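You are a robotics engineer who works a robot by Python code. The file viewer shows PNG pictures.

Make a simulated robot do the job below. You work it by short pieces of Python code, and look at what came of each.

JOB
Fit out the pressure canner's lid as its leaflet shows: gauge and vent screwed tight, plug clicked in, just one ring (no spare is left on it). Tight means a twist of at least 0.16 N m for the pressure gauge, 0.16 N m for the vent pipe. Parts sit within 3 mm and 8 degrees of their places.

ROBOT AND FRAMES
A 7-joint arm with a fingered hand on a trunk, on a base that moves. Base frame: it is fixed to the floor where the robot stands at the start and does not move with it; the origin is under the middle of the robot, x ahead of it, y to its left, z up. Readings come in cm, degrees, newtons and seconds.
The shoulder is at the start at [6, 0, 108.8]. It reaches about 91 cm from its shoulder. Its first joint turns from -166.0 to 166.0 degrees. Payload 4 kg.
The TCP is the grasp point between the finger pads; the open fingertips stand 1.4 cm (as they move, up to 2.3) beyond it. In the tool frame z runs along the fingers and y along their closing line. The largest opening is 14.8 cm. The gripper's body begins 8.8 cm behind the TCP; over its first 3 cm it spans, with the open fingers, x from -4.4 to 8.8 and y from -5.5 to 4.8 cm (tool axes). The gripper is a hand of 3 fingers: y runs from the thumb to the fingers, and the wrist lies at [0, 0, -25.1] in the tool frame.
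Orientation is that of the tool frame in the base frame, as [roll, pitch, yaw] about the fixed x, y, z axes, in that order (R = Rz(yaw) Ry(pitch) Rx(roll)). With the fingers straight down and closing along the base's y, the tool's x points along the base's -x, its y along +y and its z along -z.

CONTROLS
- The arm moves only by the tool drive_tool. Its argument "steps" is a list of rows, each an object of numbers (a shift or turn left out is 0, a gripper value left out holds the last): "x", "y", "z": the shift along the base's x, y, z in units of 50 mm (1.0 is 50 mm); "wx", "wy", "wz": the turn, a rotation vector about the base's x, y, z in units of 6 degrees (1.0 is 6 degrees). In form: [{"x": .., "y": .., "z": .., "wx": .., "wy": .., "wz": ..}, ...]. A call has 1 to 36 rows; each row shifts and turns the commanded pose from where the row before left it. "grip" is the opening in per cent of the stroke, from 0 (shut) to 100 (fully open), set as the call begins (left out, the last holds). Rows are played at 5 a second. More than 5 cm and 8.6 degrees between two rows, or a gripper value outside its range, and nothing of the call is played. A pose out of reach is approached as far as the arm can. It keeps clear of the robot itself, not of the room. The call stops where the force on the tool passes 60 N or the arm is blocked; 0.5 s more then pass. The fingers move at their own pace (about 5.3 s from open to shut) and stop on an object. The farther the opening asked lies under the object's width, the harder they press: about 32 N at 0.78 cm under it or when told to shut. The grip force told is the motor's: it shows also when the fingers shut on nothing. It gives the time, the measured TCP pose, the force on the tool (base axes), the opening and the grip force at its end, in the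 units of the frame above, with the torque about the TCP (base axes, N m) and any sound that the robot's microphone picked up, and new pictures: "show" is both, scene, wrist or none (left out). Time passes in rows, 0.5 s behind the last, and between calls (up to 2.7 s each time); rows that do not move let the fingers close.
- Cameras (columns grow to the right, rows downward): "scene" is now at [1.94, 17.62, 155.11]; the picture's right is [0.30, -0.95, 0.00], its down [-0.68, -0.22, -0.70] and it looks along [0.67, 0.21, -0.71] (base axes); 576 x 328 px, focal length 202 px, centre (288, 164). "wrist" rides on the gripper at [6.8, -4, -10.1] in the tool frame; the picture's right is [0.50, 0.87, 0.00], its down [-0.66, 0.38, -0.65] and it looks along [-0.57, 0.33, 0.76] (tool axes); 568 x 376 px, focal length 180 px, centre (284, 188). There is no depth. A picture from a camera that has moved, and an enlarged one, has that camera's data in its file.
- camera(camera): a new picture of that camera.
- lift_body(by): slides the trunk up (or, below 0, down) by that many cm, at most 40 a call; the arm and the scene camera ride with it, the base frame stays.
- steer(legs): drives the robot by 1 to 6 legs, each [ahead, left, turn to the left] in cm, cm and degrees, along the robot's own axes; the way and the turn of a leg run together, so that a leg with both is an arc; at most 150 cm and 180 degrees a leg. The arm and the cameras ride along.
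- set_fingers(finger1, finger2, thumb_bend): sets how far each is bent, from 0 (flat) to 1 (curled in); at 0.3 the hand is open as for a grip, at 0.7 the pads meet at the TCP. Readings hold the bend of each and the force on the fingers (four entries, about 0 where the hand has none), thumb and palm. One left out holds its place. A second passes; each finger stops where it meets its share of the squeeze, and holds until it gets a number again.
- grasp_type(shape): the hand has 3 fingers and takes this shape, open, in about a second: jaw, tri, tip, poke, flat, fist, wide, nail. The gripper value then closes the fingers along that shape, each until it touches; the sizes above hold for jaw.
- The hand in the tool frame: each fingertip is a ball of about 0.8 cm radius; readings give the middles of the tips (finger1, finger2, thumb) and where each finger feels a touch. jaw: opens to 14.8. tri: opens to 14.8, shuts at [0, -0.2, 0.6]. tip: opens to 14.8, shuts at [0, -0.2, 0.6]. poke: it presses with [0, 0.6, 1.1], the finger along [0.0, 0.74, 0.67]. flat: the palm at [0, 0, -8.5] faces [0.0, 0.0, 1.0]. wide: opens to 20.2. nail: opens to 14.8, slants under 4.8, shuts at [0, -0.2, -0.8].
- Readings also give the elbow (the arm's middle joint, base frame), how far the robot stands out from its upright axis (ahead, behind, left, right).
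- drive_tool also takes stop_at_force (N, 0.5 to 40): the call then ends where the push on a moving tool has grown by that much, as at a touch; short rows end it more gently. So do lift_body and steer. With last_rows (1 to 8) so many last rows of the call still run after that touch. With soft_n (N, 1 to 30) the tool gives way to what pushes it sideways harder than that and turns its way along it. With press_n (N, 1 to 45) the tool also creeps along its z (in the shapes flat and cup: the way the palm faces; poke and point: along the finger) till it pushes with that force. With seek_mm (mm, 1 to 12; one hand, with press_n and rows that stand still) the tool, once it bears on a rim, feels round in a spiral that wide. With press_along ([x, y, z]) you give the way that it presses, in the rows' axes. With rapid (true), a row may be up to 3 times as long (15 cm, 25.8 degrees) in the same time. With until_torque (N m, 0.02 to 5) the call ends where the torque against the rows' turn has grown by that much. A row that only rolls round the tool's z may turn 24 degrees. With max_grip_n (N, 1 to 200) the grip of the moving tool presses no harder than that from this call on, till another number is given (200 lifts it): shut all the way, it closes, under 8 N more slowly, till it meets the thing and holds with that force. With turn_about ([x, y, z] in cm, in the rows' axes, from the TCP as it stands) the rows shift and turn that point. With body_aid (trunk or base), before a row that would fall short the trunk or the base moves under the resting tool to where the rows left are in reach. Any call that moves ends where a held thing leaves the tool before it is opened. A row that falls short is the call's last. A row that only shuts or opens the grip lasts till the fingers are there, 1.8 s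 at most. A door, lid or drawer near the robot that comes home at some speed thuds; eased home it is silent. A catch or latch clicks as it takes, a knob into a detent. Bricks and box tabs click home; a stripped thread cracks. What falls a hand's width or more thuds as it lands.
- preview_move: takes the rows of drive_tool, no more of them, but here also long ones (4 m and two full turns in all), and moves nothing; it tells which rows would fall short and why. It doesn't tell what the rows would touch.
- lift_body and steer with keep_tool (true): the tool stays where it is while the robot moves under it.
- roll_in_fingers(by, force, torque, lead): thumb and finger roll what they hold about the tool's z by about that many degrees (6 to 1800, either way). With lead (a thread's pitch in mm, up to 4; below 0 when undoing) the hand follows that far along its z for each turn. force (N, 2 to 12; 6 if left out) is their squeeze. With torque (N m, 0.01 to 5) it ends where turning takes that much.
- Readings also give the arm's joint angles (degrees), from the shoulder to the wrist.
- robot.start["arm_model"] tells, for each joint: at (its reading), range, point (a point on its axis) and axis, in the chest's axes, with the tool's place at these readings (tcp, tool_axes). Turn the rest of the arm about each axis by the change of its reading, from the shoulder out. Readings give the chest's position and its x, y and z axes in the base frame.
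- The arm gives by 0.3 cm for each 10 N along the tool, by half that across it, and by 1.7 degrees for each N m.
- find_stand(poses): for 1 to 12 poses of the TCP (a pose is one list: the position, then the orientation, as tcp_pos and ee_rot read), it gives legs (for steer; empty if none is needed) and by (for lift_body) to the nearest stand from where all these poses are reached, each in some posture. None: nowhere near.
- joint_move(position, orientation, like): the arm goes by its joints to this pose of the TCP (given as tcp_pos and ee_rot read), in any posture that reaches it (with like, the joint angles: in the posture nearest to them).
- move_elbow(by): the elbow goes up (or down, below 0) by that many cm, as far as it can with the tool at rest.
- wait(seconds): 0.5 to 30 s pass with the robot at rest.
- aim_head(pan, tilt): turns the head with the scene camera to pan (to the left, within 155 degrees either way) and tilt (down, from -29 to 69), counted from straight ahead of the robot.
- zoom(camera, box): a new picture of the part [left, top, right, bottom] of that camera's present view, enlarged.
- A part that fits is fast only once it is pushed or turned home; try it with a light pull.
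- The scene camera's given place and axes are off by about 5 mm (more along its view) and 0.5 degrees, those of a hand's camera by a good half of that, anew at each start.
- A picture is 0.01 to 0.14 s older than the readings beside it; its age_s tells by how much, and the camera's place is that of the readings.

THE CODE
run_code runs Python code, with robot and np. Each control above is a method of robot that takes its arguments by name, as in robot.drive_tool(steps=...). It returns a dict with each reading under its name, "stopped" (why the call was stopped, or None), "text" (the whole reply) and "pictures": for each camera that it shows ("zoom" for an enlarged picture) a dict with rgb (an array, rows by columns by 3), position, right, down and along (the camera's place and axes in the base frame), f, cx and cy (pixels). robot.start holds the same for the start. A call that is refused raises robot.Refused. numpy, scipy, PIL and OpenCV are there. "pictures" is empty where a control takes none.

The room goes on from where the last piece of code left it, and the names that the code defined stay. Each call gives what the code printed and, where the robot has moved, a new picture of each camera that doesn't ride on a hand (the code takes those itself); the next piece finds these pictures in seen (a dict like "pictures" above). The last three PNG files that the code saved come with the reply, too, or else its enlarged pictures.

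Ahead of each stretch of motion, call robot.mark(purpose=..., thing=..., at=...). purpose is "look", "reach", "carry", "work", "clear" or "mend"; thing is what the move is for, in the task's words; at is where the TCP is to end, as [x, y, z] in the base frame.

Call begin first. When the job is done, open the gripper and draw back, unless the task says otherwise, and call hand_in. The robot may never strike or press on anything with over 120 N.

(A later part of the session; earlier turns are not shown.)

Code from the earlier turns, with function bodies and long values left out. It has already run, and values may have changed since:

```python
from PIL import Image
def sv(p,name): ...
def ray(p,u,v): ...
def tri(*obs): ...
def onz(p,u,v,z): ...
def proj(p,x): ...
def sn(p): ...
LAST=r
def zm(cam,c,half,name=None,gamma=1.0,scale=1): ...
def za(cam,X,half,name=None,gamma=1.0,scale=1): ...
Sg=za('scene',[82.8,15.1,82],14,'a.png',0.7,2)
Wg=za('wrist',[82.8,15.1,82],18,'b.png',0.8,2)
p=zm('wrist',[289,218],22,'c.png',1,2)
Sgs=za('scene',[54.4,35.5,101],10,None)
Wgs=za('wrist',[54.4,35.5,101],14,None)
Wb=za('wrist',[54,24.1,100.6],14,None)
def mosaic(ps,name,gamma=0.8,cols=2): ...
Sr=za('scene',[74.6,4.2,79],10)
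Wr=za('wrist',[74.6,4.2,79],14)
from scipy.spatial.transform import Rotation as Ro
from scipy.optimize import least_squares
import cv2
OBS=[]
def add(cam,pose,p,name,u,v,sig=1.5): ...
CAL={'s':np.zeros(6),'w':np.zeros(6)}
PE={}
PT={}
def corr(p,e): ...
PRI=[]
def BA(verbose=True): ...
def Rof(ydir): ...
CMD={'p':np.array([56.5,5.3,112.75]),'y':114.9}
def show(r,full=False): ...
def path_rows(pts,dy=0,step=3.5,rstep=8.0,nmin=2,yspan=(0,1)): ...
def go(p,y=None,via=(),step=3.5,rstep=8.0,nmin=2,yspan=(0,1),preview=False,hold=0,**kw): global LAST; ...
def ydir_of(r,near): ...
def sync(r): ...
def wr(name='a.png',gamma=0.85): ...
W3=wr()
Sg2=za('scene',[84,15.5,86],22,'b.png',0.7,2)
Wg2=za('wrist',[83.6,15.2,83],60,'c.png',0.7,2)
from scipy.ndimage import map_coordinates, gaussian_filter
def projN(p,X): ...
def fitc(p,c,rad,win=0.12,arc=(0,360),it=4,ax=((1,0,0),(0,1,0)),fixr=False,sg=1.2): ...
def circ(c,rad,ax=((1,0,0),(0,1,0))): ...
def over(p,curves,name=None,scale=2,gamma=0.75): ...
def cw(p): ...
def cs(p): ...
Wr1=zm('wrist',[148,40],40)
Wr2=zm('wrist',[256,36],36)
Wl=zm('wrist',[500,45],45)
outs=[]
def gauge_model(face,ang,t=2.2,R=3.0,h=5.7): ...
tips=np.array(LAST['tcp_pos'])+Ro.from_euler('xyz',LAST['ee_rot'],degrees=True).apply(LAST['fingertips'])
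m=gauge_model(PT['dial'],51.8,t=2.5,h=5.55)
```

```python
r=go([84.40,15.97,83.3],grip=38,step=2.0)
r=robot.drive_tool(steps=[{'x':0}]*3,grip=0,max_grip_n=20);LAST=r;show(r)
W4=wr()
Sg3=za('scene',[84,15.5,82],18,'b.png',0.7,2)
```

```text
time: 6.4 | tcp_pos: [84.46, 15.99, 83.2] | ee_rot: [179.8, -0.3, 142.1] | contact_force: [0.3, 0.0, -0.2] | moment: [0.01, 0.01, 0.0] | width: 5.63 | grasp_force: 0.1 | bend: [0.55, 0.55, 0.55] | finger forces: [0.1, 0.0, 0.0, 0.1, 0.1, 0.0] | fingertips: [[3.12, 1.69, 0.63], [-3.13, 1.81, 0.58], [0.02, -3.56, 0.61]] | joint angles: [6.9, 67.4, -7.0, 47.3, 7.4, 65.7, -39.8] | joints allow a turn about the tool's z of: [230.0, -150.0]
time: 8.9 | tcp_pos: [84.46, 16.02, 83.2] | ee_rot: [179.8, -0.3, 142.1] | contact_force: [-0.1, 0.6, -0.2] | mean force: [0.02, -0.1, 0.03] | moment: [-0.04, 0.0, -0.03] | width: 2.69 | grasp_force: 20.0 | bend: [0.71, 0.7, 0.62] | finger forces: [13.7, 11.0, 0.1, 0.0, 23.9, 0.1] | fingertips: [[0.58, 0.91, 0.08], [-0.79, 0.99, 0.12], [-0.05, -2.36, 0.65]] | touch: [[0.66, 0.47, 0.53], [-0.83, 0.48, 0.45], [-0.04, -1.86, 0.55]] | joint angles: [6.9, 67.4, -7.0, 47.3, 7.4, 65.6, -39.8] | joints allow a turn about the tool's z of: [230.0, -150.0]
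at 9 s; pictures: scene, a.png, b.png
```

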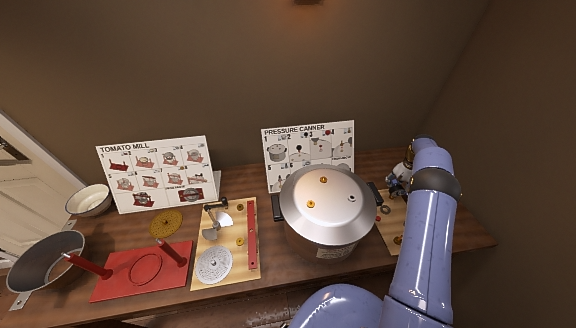

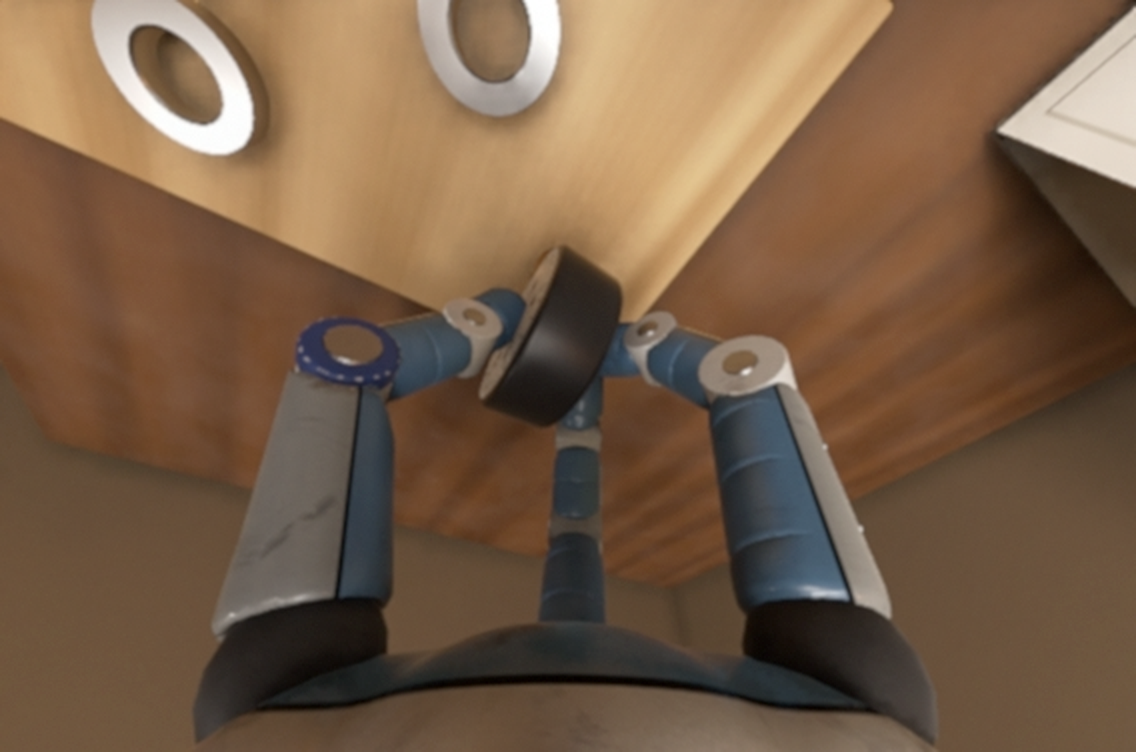

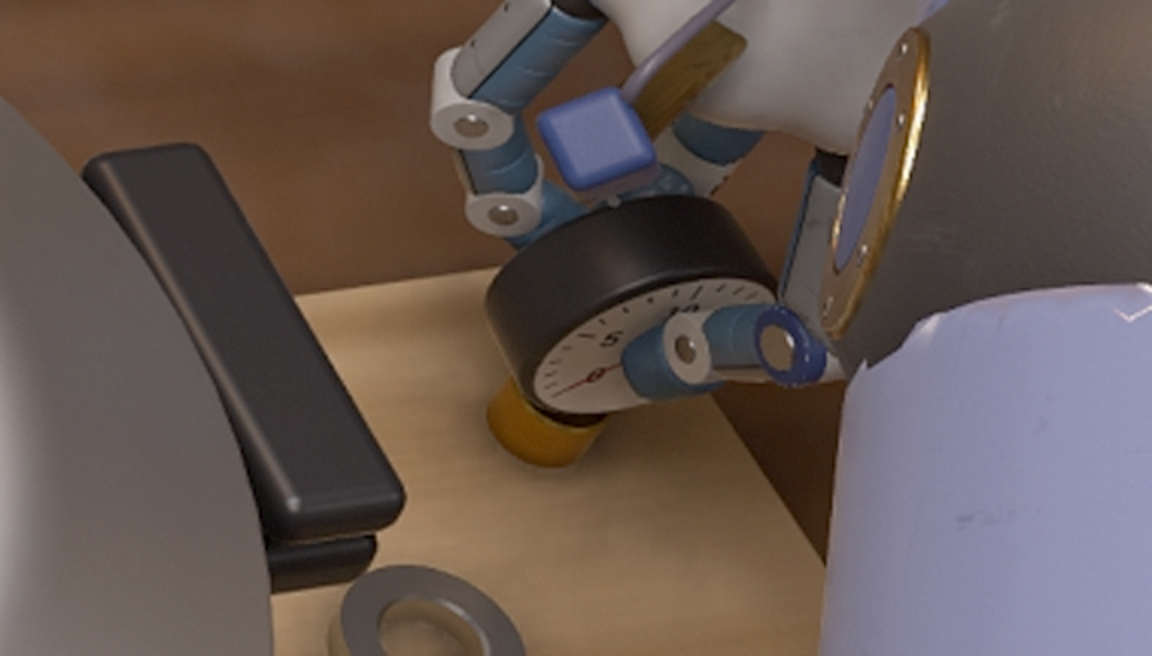

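```python
Wg4=zm('wrist',[276,168],56)
m=gauge_model(PT['dial'],51.8,t=2.42,h=5.55)
over(cw(Wg4),m,'a.png');
Sg4=za('scene',[84,15.5,81],13);over(cs(Sg4),m,'b.png');
```

```text
at 9 s; pictures: a.png, b.png
```

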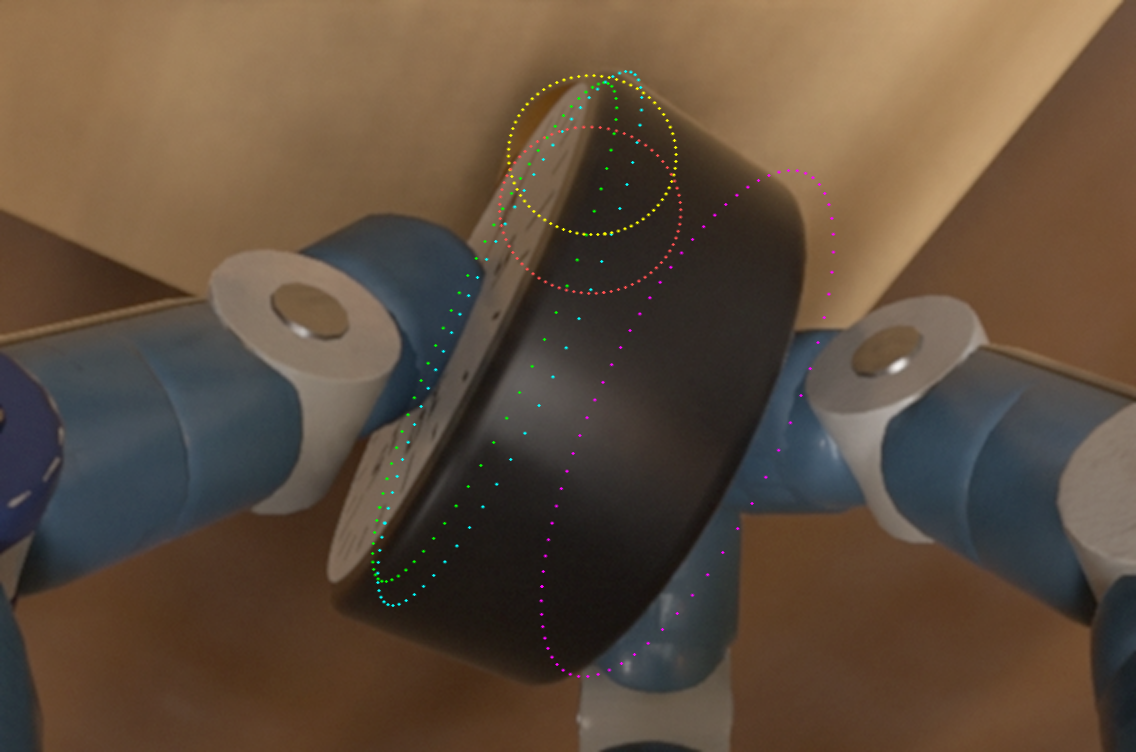

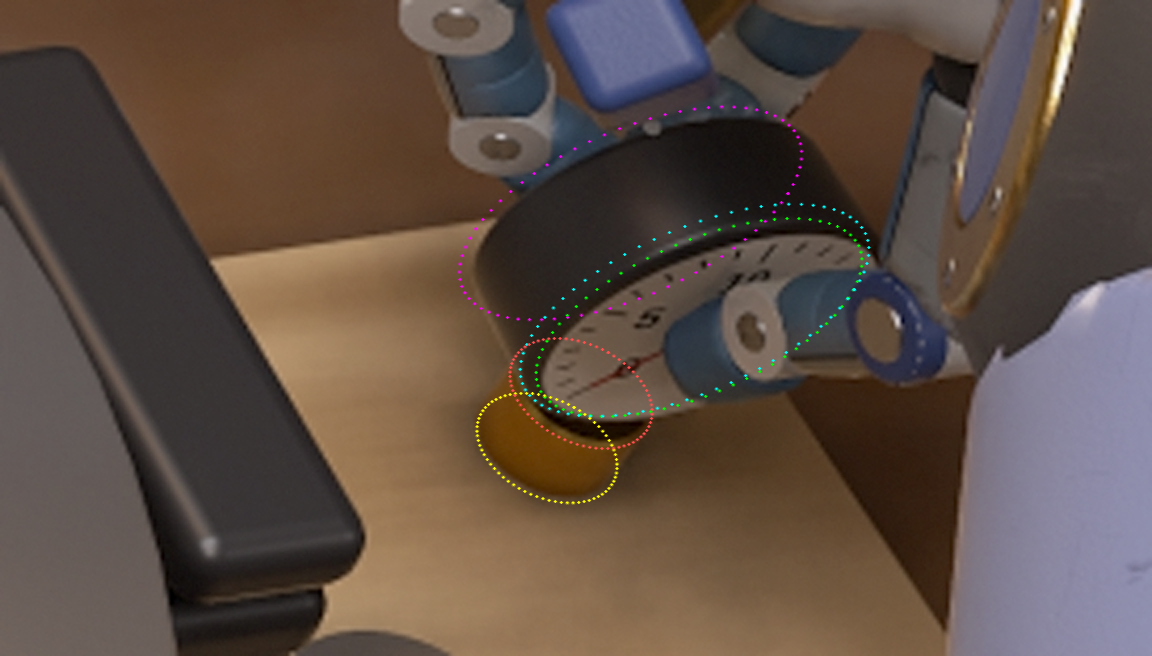

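```python
CAMT=np.array([6.8,-4.0,-10.1])
def toolpose(r): return np.array(r['tcp_pos'],float),Ro.from_euler('xyz',r['ee_rot'],degrees=True)
# generic edge-based rigid fit: curves are (picture, local points Nx3, polarity)
def fitpose(T0,R0,curves,pts=(),wins=(14,8,5,3),prior=(0.5,8),verbose=True):
    T=np.array(T0,float);R=R0
    ims={id(c[0]):gaussian_filter(c[0]['rgb'].astype(float),(1,1,0)) for c in curves}
    for w in wins:
        M=[]
        for pic,L,wt in curves:
            uv=projN(pic,T+R.apply(L));t=np.gradient(uv,axis=0);t/=np.linalg.norm(t,axis=1)[:,None];n=np.stack([t[:,1],-t[:,0]],1)
            s=np.linspace(-w,w,8*w+1);Q=uv[:,None]+s[None,:,None]*n[:,None]-0.5
            v=np.stack([map_coordinates(ims[id(pic)][...,ch],[Q[...,1],Q[...,0]],order=1,mode='nearest') for ch in range(3)],-1)
            g=np.linalg.norm(np.gradient(gaussian_filter(v,(0,2,0)),axis=1),axis=2);j=g.argmax(1);ok=(j>0)&(j<len(s)-1)
            M.append((pic,L[ok],(uv+s[j][:,None]*n)[ok],n[ok],wt))
        def res(x):
            T1=T+x[:3];R1=Ro.from_rotvec(np.radians(x[3:]))*R
            r=[(T1-T0)/prior[0],np.degrees((R1*R0.inv()).as_rotvec())/prior[1]]
            for pic,L,e,n,wt in M: r.append(wt*((projN(pic,T1+R1.apply(L))-e)*n).sum(1))
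            for pic,L,uv,wt in pts: r.append(wt*(proj(pic,T1+R1.apply(L))-uv))
            return np.concatenate(r)
        s=least_squares(res,np.zeros(6),loss='cauchy',f_scale=max(0.7,w/5))
        T=T+s.x[:3];R=Ro.from_rotvec(np.radians(s.x[3:]))*R
    if verbose: print('fit',T,'axis',R.apply([0,0,1]),'ydir',np.degrees(np.arctan2(*R.apply([0,1,0])[1::-1])).round(1),'med',np.median(np.abs(s.fun)).round(2))
    return T,R
# gauge frame: origin dial centre on the axis, y from face to back, z up
def vc(y,rad,a0=0,a1=360,n=60):
    th=np.radians(np.linspace(a0,a1,n));return np.stack([rad*np.cos(th),np.full(n,y),rad*np.sin(th)],1)
def hc(z,rad,a0=0,a1=360,n=60):
    th=np.radians(np.linspace(a0,a1,n));return np.stack([rad*np.cos(th),rad*np.sin(th),np.full(n,z)],1)
def tick(k): a=np.radians(225-13.5*k);return np.array([2.57*np.cos(a),-1.22,2.57*np.sin(a)])
GM=[vc(-1.22,2.8),vc(-1.05,3.0),vc(1.05,3.0),hc(-5.5,1.17),hc(-4.0,1.17),np.array([tick(k) for k in (0,5,10,15,20)])]
T0=np.array([84.0,15.48,82.7])-0.25*np.array([.618,.786,0]);R0=Ro.from_euler('xz',[3.5,-38.2-1.5],degrees=True)
a,b=cw(Wg4),cs(Sg4)
T,R=fitpose(T0,R0,[(a,vc(-1.22,2.8,10,215),1),(b,vc(-1.22,2.8,30,270),1)],pts=[(b,tick(0),[568/2,398/2],2),(b,tick(5),[604/2,310/2],2),(b,tick(10),[774/2,244/2],2)])
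over(a,[T+R.apply(c) for c in GM],'a.png');over(b,[T+R.apply(c) for c in GM],'b.png');
P_,R_=toolpose(LAST);print('in tool',R_.inv().apply(T-P_),R_.inv().apply(R.apply([0,0,-1])))
```

```text
fit [83.711 15.23  82.996] axis [-0.01  -0.046  0.999] ydir 50.7 med 0.32
in tool [ 0.105 -1.084  0.201] [0.015 0.039 0.999]
at 9 s; pictures: a.png, b.png
```

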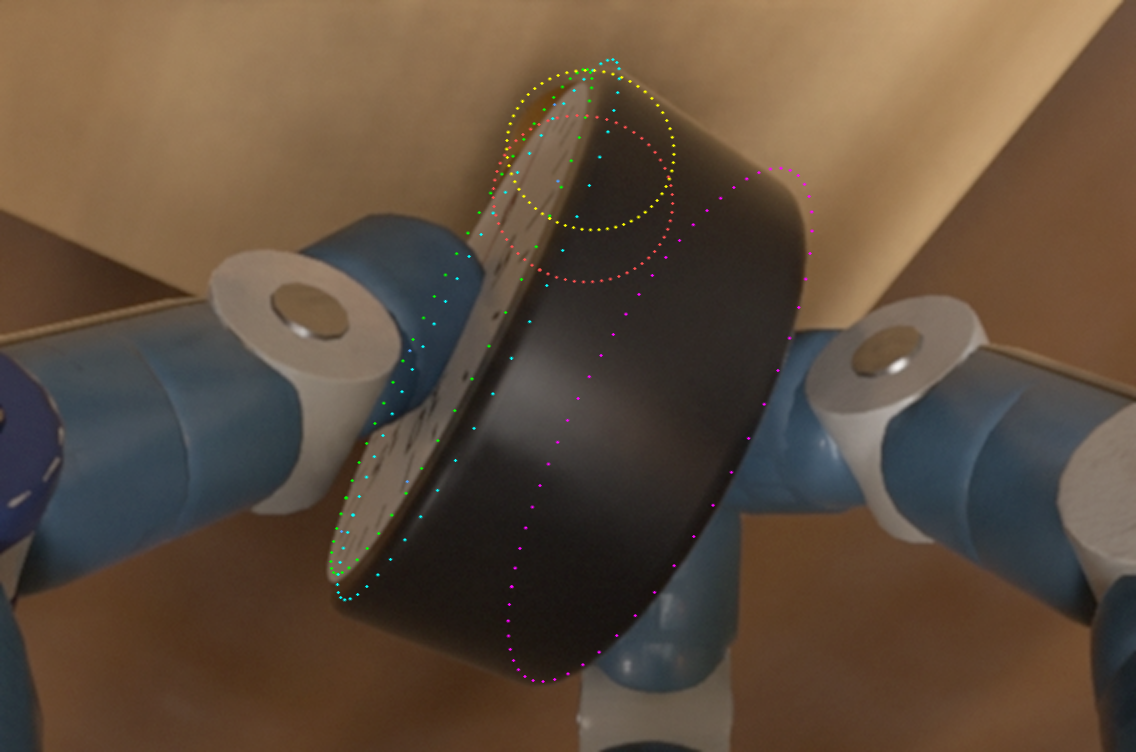

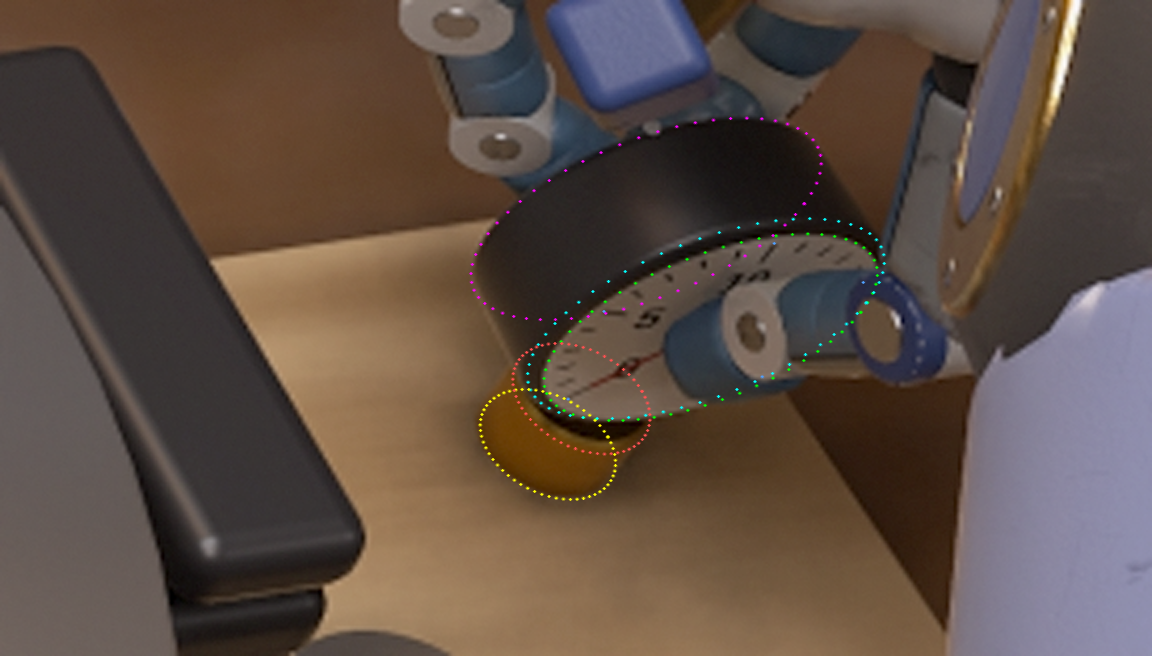

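```python
Wr1b=zm('wrist',[88,42],42);Wr2b=zm('wrist',[245,36],36);Wlb=zm('wrist',[510,55],35)
for nm,p_,arc in (('r1',Wr1b,(0,360)),('r2',Wr2b,(-110,100))):
    c,rad,e=fitc(cw(p_),PT[nm],1.27,0.15,arc);print(nm,c,rad,e,PT[nm]);add('w','w4',p_,nm,*proj(cw(p_),c),0.7)
print(proj(cw(Wlb),PT['lcor']));sv(Wlb,'c.png')
tips=P_+R_.apply(LAST['fingertips']);tch=P_+R_.apply(LAST['touch'])
over(a,[circ(t,0.8,(a['right'],a['down'])) for t in tips]+[circ(t,0.05,(a['right'],a['down'])) for t in tch],'a.png');
print(Wg4['position'],P_+R_.apply(CAMT))
```

```text
r1 [75.21   4.218 78.048] 1.2028203878016575 0.007086095739346154 [75.307  4.39  78.048]
r2 [75.522 14.638 78.05 ] 1.2990369679602 0.0005955822865841842 [75.65  14.753 78.05 ]
[339.594 204.53 ]
[76.7  16.96 93.45] [76.657 16.981 93.321]
at 9 s; pictures: c.png, a.png
```

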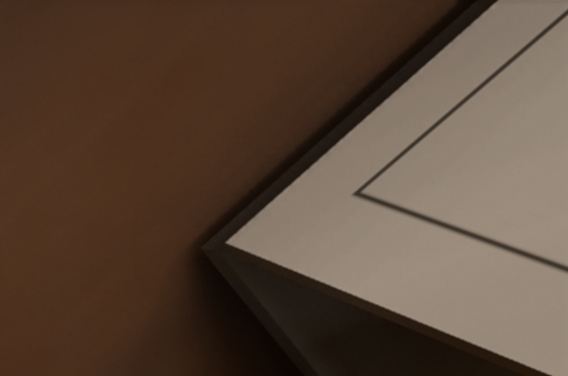

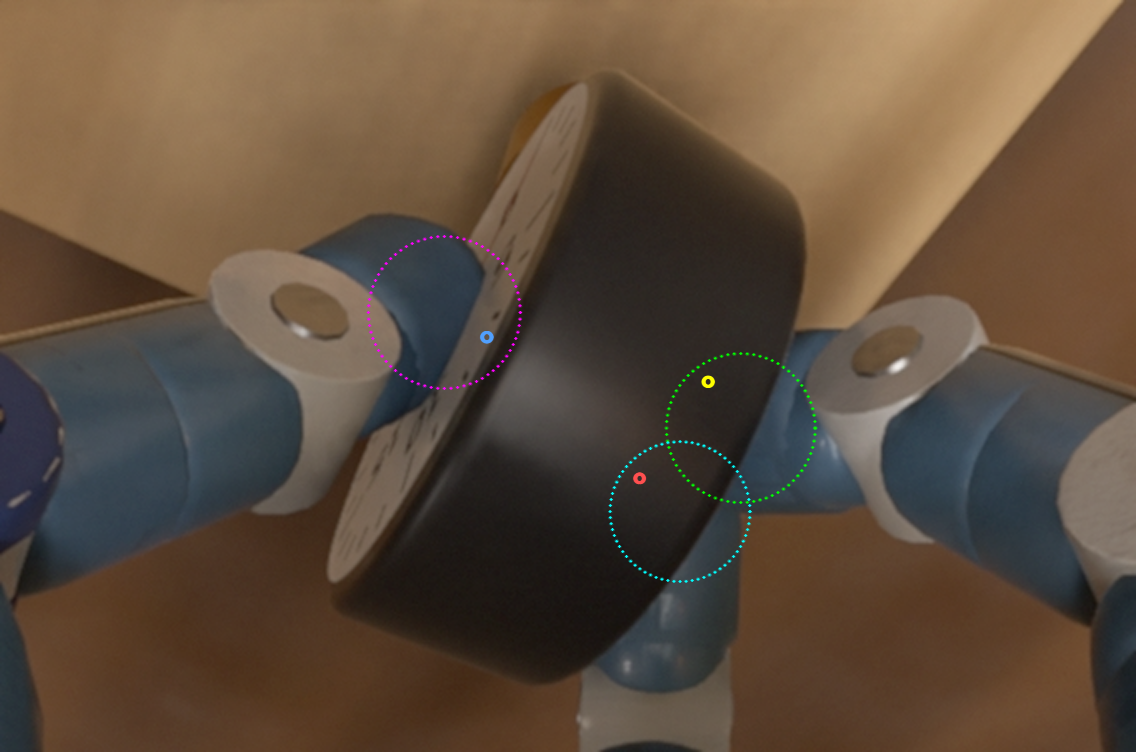

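```python
CAMT=np.array([6.85,-3.96,-10.1])
al=np.array([-0.5665,0.3271,0.7564]);al/=np.linalg.norm(al);ri=np.array([0.5,0.8660,0]);ri-=al*(ri@al);ri/=np.linalg.norm(ri);CT=np.stack([ri,np.cross(al,ri),al],1)
def campose(p):
    C=np.stack([p['right'],p['down'],p['along']],1);R=Ro.from_matrix(C@CT.T);return np.array(p['position'])-R.apply(CAMT),R
def avgpose(p,r):
    P1,R1=campose(p);P2,R2=toolpose(r);return (P1+P2)/2,Ro.concatenate([R1,R2]).mean()
def at(p,P,R):
    q=dict(p);q['position']=P+R.apply(CAMT);q['right'],q['down'],q['along']=(R.as_matrix()@CT).T;return q
RD={'w0':dict(tcp_pos=[38.67,-8.31,112.73],ee_rot=[-179.9,0,180]),'w1':dict(tcp_pos=[56.47,5.34,112.75],ee_rot=[180,-0.1,-155.1]),'w3':dict(tcp_pos=[84.32,16.05,89.98],ee_rot=[179.9,-0.3,142.1]),'w4':dict(tcp_pos=[84.46,16.02,83.2],ee_rot=[179.8,-0.3,142.1])}
TP={}
for i,o in enumerate(OBS):
    if o[0]=='w':
        if o[1] not in TP:
            TP[o[1]]=avgpose(o[2],RD[o[1]]);P1,R1=campose(o[2]);print(o[1],P1,R1.as_euler('xyz',degrees=True),RD[o[1]])
        OBS[i]=(o[0],o[1],at(o[2],*TP[o[1]]))+o[3:]
OBS[:]=[o for o in OBS if not(o[1]=='w4' and o[3]=='r1')]
q=at(Wr1b,*TP['w4']);c,rad,e=fitc(q,[75.2,4.3,78.05],2.13,0.15,(-60,200));print(c,rad,e);add('w','w4',q,'r1',*proj(q,c),1)
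add('w','w4',at(Wlb,*TP['w4']),'lcor',357.5,193.5,1)
def BA(verbose=True):
    names=sorted({o[3] for o in OBS});poses=sorted({o[1] for o in OBS})
    X0=[]
    for n in names:
        ob=[(o[2],o[4],o[5]) for o in OBS if o[3]==n]
        X0.append(PT[n] if n in PT else tri(*ob)[0])
    x0=np.r_[np.zeros(12+6*len(poses)),np.ravel(X0)];k0=12+6*len(poses)
    pi=np.array([poses.index(o[1]) for o in OBS]);ni=np.array([names.index(o[3]) for o in OBS]);ci=np.array([o[0]=='w' for o in OBS]).astype(int)
    C=Ro.from_matrix([np.stack([o[2]['right'],o[2]['down'],o[2]['along']],1) for o in OBS]);O=np.array([o[2]['position'] for o in OBS],float)
    K=np.array([[o[2]['f'],o[2]['cx'],o[2]['cy'],o[4],o[5],o[6]] for o in OBS],float)
    psig=np.concatenate([[.06,.06,.06,.07,.07,.07] if n[0]=='w' else [.04,.04,.04,.05,.05,.05] for n in poses])
    def res(x):
        r=[x[0:6]/[.4,.4,.7,.4,.4,.4],x[6:12]/[.2,.2,.35,.25,.25,.25],x[12:k0]/psig]
        for n,ax,val,sg in PRI: r.append([(x[k0+3*names.index(n)+ax]-val)/sg])
        e=x[:12].reshape(2,6)[ci]+x[12:k0].reshape(-1,6)[pi]
        d=Ro.from_rotvec(np.radians(e[:,3:])).inv().apply(C.inv().apply(x[k0:].reshape(-1,3)[ni]-O)-e[:,:3])
        r.append(((K[:,1:3]+K[:,:1]*d[:,:2]/d[:,2:]-K[:,3:5])/K[:,5:]).ravel())
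        return np.concatenate(r)
    s=least_squares(res,x0,loss='soft_l1',f_scale=2);x=s.x
    sd=np.sqrt(np.diag(np.linalg.pinv(s.jac.T@s.jac)))
    CAL['s']=x[:6];CAL['w']=x[6:12]
    for i,n in enumerate(poses): PE[n]=x[12+6*i:18+6*i]
    for j,n in enumerate(names):
        PT[n]=x[k0+3*j:k0+3*j+3]
        if verbose and n[0] not in 'tlc': print(n,PT[n].round(2),sd[k0+3*j:k0+3*j+3].round(2))
    print('scene',x[:6].round(2),sd[:6].round(2));print('wrist',x[6:12].round(2),sd[6:12].round(2))
    rr=s.fun[-2*len(OBS):].reshape(-1,2);print('rms',np.sqrt((rr**2).mean()).round(2),[(o[1],o[3],r_.round(1)) for o,r_ in zip(OBS,rr) if np.abs(r_).max()>2])
BA()
def wt(p): return corr(at(p,np.zeros(3),Ro.identity()),CAL['w'])
a=corr(at(Wg4,*TP['w4']),CAL['w']+PE['w4']);b=cs(Sg4)
T,R=fitpose(T-[0,0,0.2],R,[(a,vc(-1.22,2.8,-40,235,120),1),(b,vc(-1.22,2.8,30,270),1)],pts=[(b,tick(0),[568/2,398/2],2),(b,tick(5),[604/2,310/2],2),(b,tick(10),[774/2,244/2],2)],wins=(8,6,4,3))
over(a,[T+R.apply(c) for c in GM],'a.png');over(b,[T+R.apply(c) for c in GM],'b.png');
def truetool(p,name):
    # tool pose that puts the calibrated camera where the fit says it is
    q=corr(at(p,*TP[name]),CAL['w']+PE[name]);t=wt(p)
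    R=Ro.from_matrix(np.stack([q['right'],q['down'],q['along']],1)@np.stack([t['right'],t['down'],t['along']],1).T)
    return q['position']-R.apply(t['position']),R
P_,R_=truetool(Wg4,'w4');GT,GR=R_.inv().apply(T-P_),R_.inv()*R;print(P_,'in tool',GT,GR.apply([0,0,-1]),GT+GR.apply([0,0,-5.5]))
```

```text
w0 [ 38.638  -8.592 112.74 ] [-179.974    0.019  179.935] {'tcp_pos': [38.67, -8.31, 112.73], 'ee_rot': [-179.9, 0, 180]}
w1 [ 56.551   5.306 112.776] [-179.991   -0.109 -154.85 ] {'tcp_pos': [56.47, 5.34, 112.75], 'ee_rot': [180, -0.1, -155.1]}
w3 [84.482 16.058 89.85 ] [179.974  -0.266 142.014] {'tcp_pos': [84.32, 16.05, 89.98], 'ee_rot': [179.9, -0.3, 142.1]}
w4 [84.525 15.914 83.336] [179.96   -0.141 142.219] {'tcp_pos': [84.46, 16.02, 83.2], 'ee_rot': [179.8, -0.3, 142.1]}
[75.249  4.363 78.05 ] 2.1269652943786888 0.00260021206295713
bush [ 54.26  24.24 100.58] [0.12 0.12 0.26]
dial [83.2  14.49 82.79] [0.13 0.11 0.27]
gs [ 54.43  35.54 101.4 ] [0.14 0.15 0.27]
plug [69.05 15.09 78.91] [0.13 0.11 0.28]
r1 [75.28  4.4  78.18] [0.11 0.1  0.25]
r2 [75.62 14.73 78.18] [0.12 0.11 0.27]
vs [ 43.59  32.68 101.27] [0.28 0.17 0.47]
vtop [65.69  5.31 82.13] [0.11 0.1  0.27]
wtop [70.   -0.15 82.16] [0.12 0.09 0.27]
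scene [ 0.21 -0.11  0.73 -0.17 -0.24  0.21] [0.27 0.22 0.3  0.13 0.17 0.18]
wrist [-0.06  0.04  0.04 -0.05 -0.23  0.16] [0.14 0.16 0.22 0.09 0.14 0.15]
rms 0.32 []
fit [83.896 15.212 82.875] axis [-0.018 -0.049  0.999] ydir 50.6 med 0.22
[84.52  15.968 83.245] in tool [ 0.027 -0.982  0.367] [0.012 0.047 0.999] [ 0.094 -0.72   5.861]
at 9 s; pictures: a.png, b.png
```

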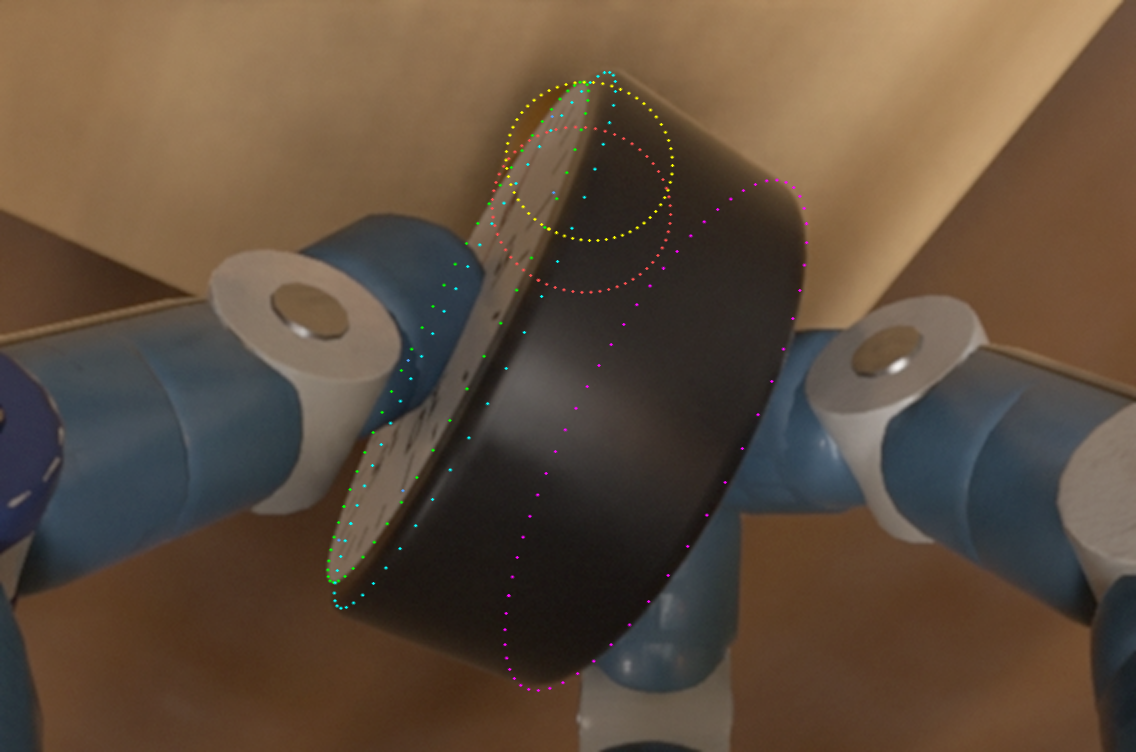

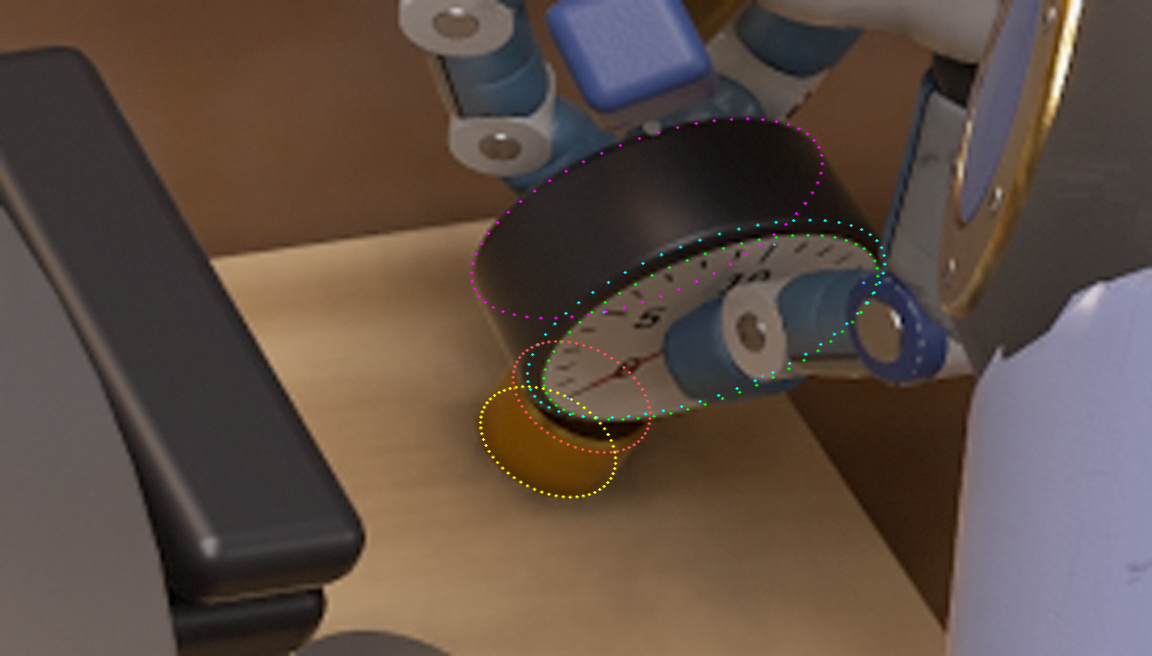

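```python
CMD['t']=np.zeros(3)
def Rfull(y,t): return Rof(y)*Ro.from_rotvec(t)
def go(p,y=None,via=(),t=None,step=3.5,rstep=8.0,nmin=2,yspan=(0,1),preview=False,hold=0,quiet=False,**kw):
    global LAST
    y=CMD['y'] if y is None else y;t=CMD['t'] if t is None else np.array(t,float)
    rows=path_rows([CMD['p'],*via,p],y-CMD['y'],step,rstep,nmin,yspan)
    yy=CMD['y'];Rp=Rfull(yy,CMD['t'])
    for i,row in enumerate(rows):
        yy+=row['wz']*6;Rn=Rfull(yy,CMD['t']+(t-CMD['t'])*(i+1)/len(rows))
        w=np.degrees((Rn*Rp.inv()).as_rotvec())/6;row['wx'],row['wy'],row['wz']=[float(round(v,6)) for v in w];Rp=Rn
    rows=rows+[{'x':0}]*hold
    if preview:
        print(len(rows),robot.preview_move(steps=rows)['text']);print((CMD['p']+5*np.cumsum([[r_.get(k,0) for k in 'xyz'] for r_ in rows],0)).round(1)[::2]);return
    r=robot.drive_tool(steps=rows,**kw);LAST=r
    CMD['p']=np.array(p,float);CMD['y']=y;CMD['t']=t
    if not quiet: show(r)
    if r['stopped']: print('STOPPED',r['stopped']); sync(r)
    return r
ax_=GR.apply([0,0,-1]);tg=np.cross(ax_,[0,0,1]);NUT=GT+GR.apply([0,0,-5.5])
tgt=PT['gs']+[0,0,3]-Rfull(208,tg).apply(NUT);print(tgt)
via=[[84.4,16,100],[82,16,116]]
go(tgt,208,via,tg,yspan=(0.06,1),preview=True)
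```

```text
[ 53.536  35.094 110.22 ]
23 every row is in reach
fingertips at the last pose, as now bent (base frame): [[53.0, 34.1, 110.1], [52.4, 35.4, 110.1], [55.7, 36.3, 109.7]]
[[ 84.4  16.   84. ]
 [ 84.3  16.   88.5]
 [ 83.8  16.2  93.8]
 [ 82.7  16.7  99. ]
 [ 80.6  17.8 103.8]
 [ 77.4  19.7 107.5]
 [ 73.3  22.2 109.9]
 [ 69.   25.  111.1]
 [ 64.5  27.8 111.4]
 [ 60.   30.8 111.2]
 [ 55.6  33.7 110.6]
 [ 53.5  35.1 110.2]]
at 9 s; pictures: scene
```

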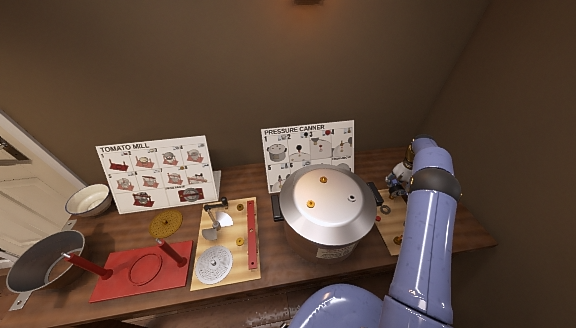

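```python
robot.mark(purpose='carry',thing='pressure gauge',at=[53.5,35.1,107.2])
r=go(tgt,208,via,tg,yspan=(0.06,1))
W5=wr();TP['w5']=avgpose(W5,r)
Wg5=zm('wrist',[276,160],62,'b.png',0.75,2)
Sg5=za('scene',[54.4,35.5,105],24,'c.png',0.75,2)
```

```text
time: 14.0 | tcp_pos: [53.57, 35.09, 110.21] | ee_rot: [-177.2, 0.5, -62.0] | contact_force: [-0.2, 0.5, -0.9] | moment: [0.01, 0.0, 0.01] | width: 2.72 | grasp_force: 19.8 | bend: [0.7, 0.69, 0.61] | finger forces: [14.3, 12.3, 0.1, 0.0, 26.8, 0.0] | fingertips: [[0.72, 0.87, 0.12], [-0.99, 0.89, 0.19], [0.01, -2.47, 0.6]] | touch: [[0.67, 0.37, 0.51], [-0.92, 0.34, 0.5], [-0.07, -1.94, 0.62]] | joint angles: [-6.0, 18.8, 25.0, 86.9, -9.0, 73.4, -151.0] | joints allow a turn about the tool's z of: [340.0, -20.0]
at 14 s; pictures: scene, a.png, b.png, c.png
```

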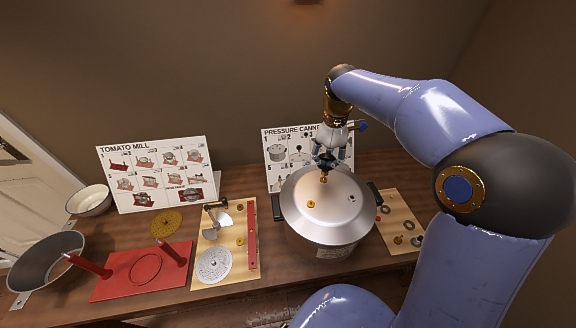

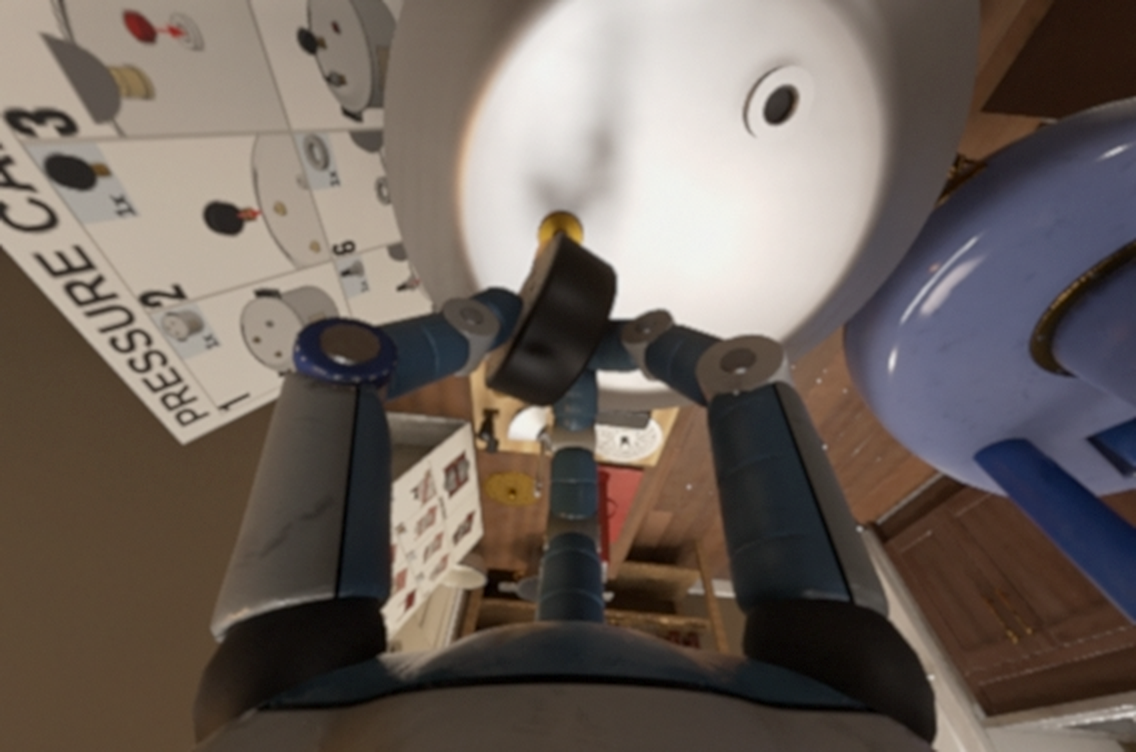

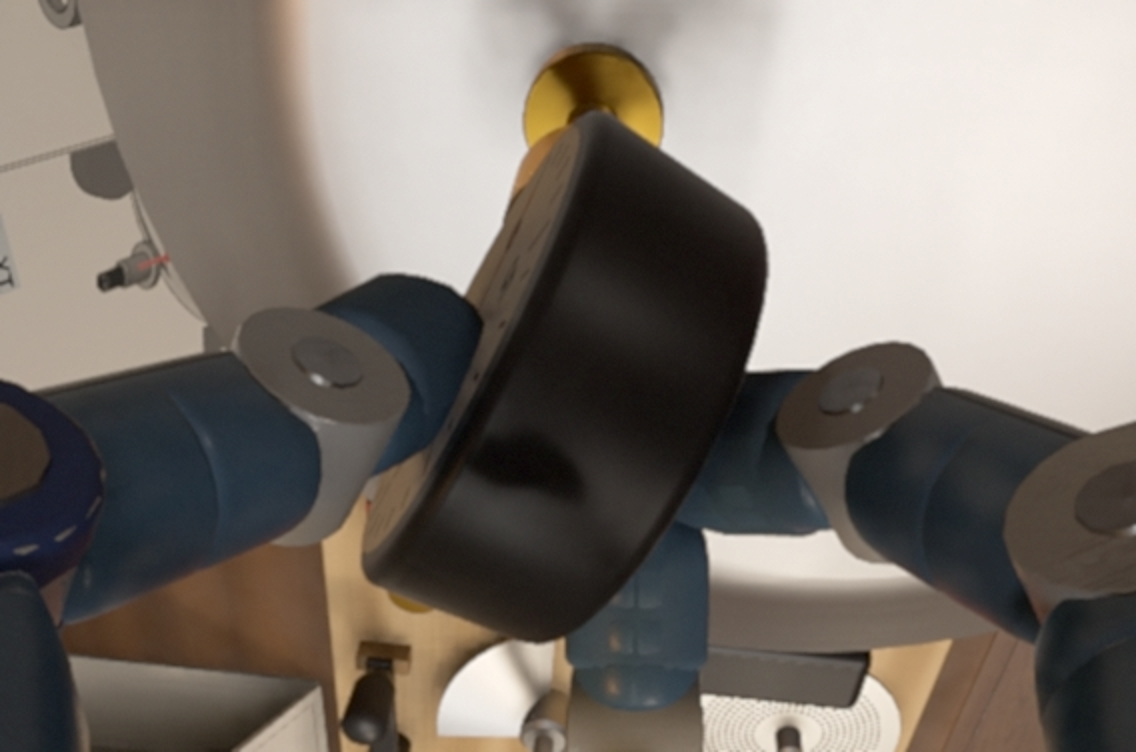

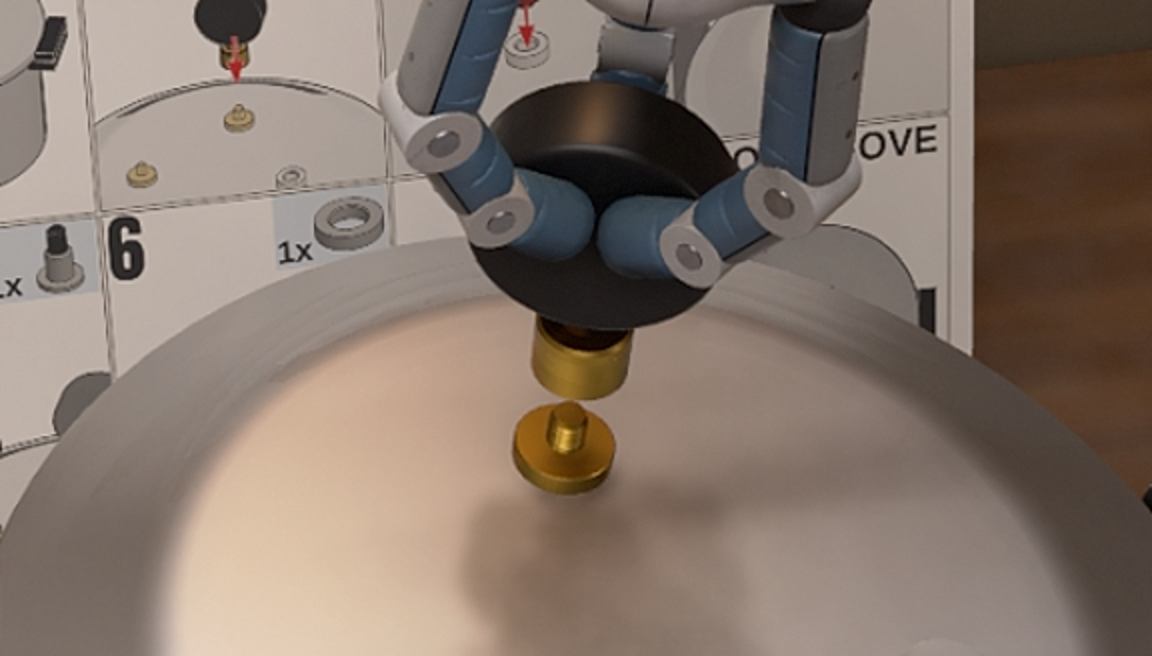

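```python
Wb5=zm('wrist',[390,52],30);Ws5=zm('wrist',[280,120],22);Wl5=zm('wrist',[165,50],50,'c.png',0.7,2)
q=cw(at(Wb5,*TP['w5']));c,rad,e=fitc(q,onz(q,*proj(Wb5,onz(W5,390,52.5,100.58)),100.58),0.68,0.08);print('bush',c,rad,e);o1=over(q,[circ(c,rad),circ(c,1.25),circ(c-[0,0,0.9],1.25)],scale=1);cb=c
q=corr(at(Wb,*TP['w1']),CAL['w']+PE['w1']);c,rad,e=fitc(q,PT['bush'],0.68,0.08);print('bush w1',c,rad,e);o2=over(q,[circ(c,rad),circ(c,1.25),circ(c-[0,0,0.9],1.25)],scale=1)
def studm(t,h=1.1,rb=1.35,hb=0.6,rs=0.5): t=np.array(t);return [circ(t,rs-0.1),circ(t-[0,0,h],rs),circ(t-[0,0,h],rb),circ(t-[0,0,h+hb],rb)]
o3=over(corr(at(Wgs,*TP['w1']),CAL['w']+PE['w1']),studm(PT['gs']),scale=1)
o4=over(cs(Sgs),studm(PT['gs']),scale=1)
o5=over(cw(at(Ws5,*TP['w5'])),studm(PT['gs']),scale=1)
Ss5=za('scene',[54.4,35.5,103],10);o6=over(cs(Ss5),studm(PT['gs']),scale=1)
mosaic([o1,o2,o3,o4,o5,o6],'a.png',1)
over(wt(Wg5),[GT+GR.apply(c) for c in GM],'b.png');print(Ss5['position'],Ss5['along'],Sgs['position'],Sgs['along'])
```

```text
bush [ 54.714  24.298 100.58 ] 0.6558037993058061 0.01160379301301262
bush w1 [ 54.264  24.25  100.578] 0.7488003472405899 0.0027720960967396735
[ 12.24  13.41 155.11] [ 0.514  0.474 -0.715] [ 12.25  13.39 155.11] [ 0.514  0.474 -0.715]
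at 14 s; pictures: c.png, a.png, b.png
```

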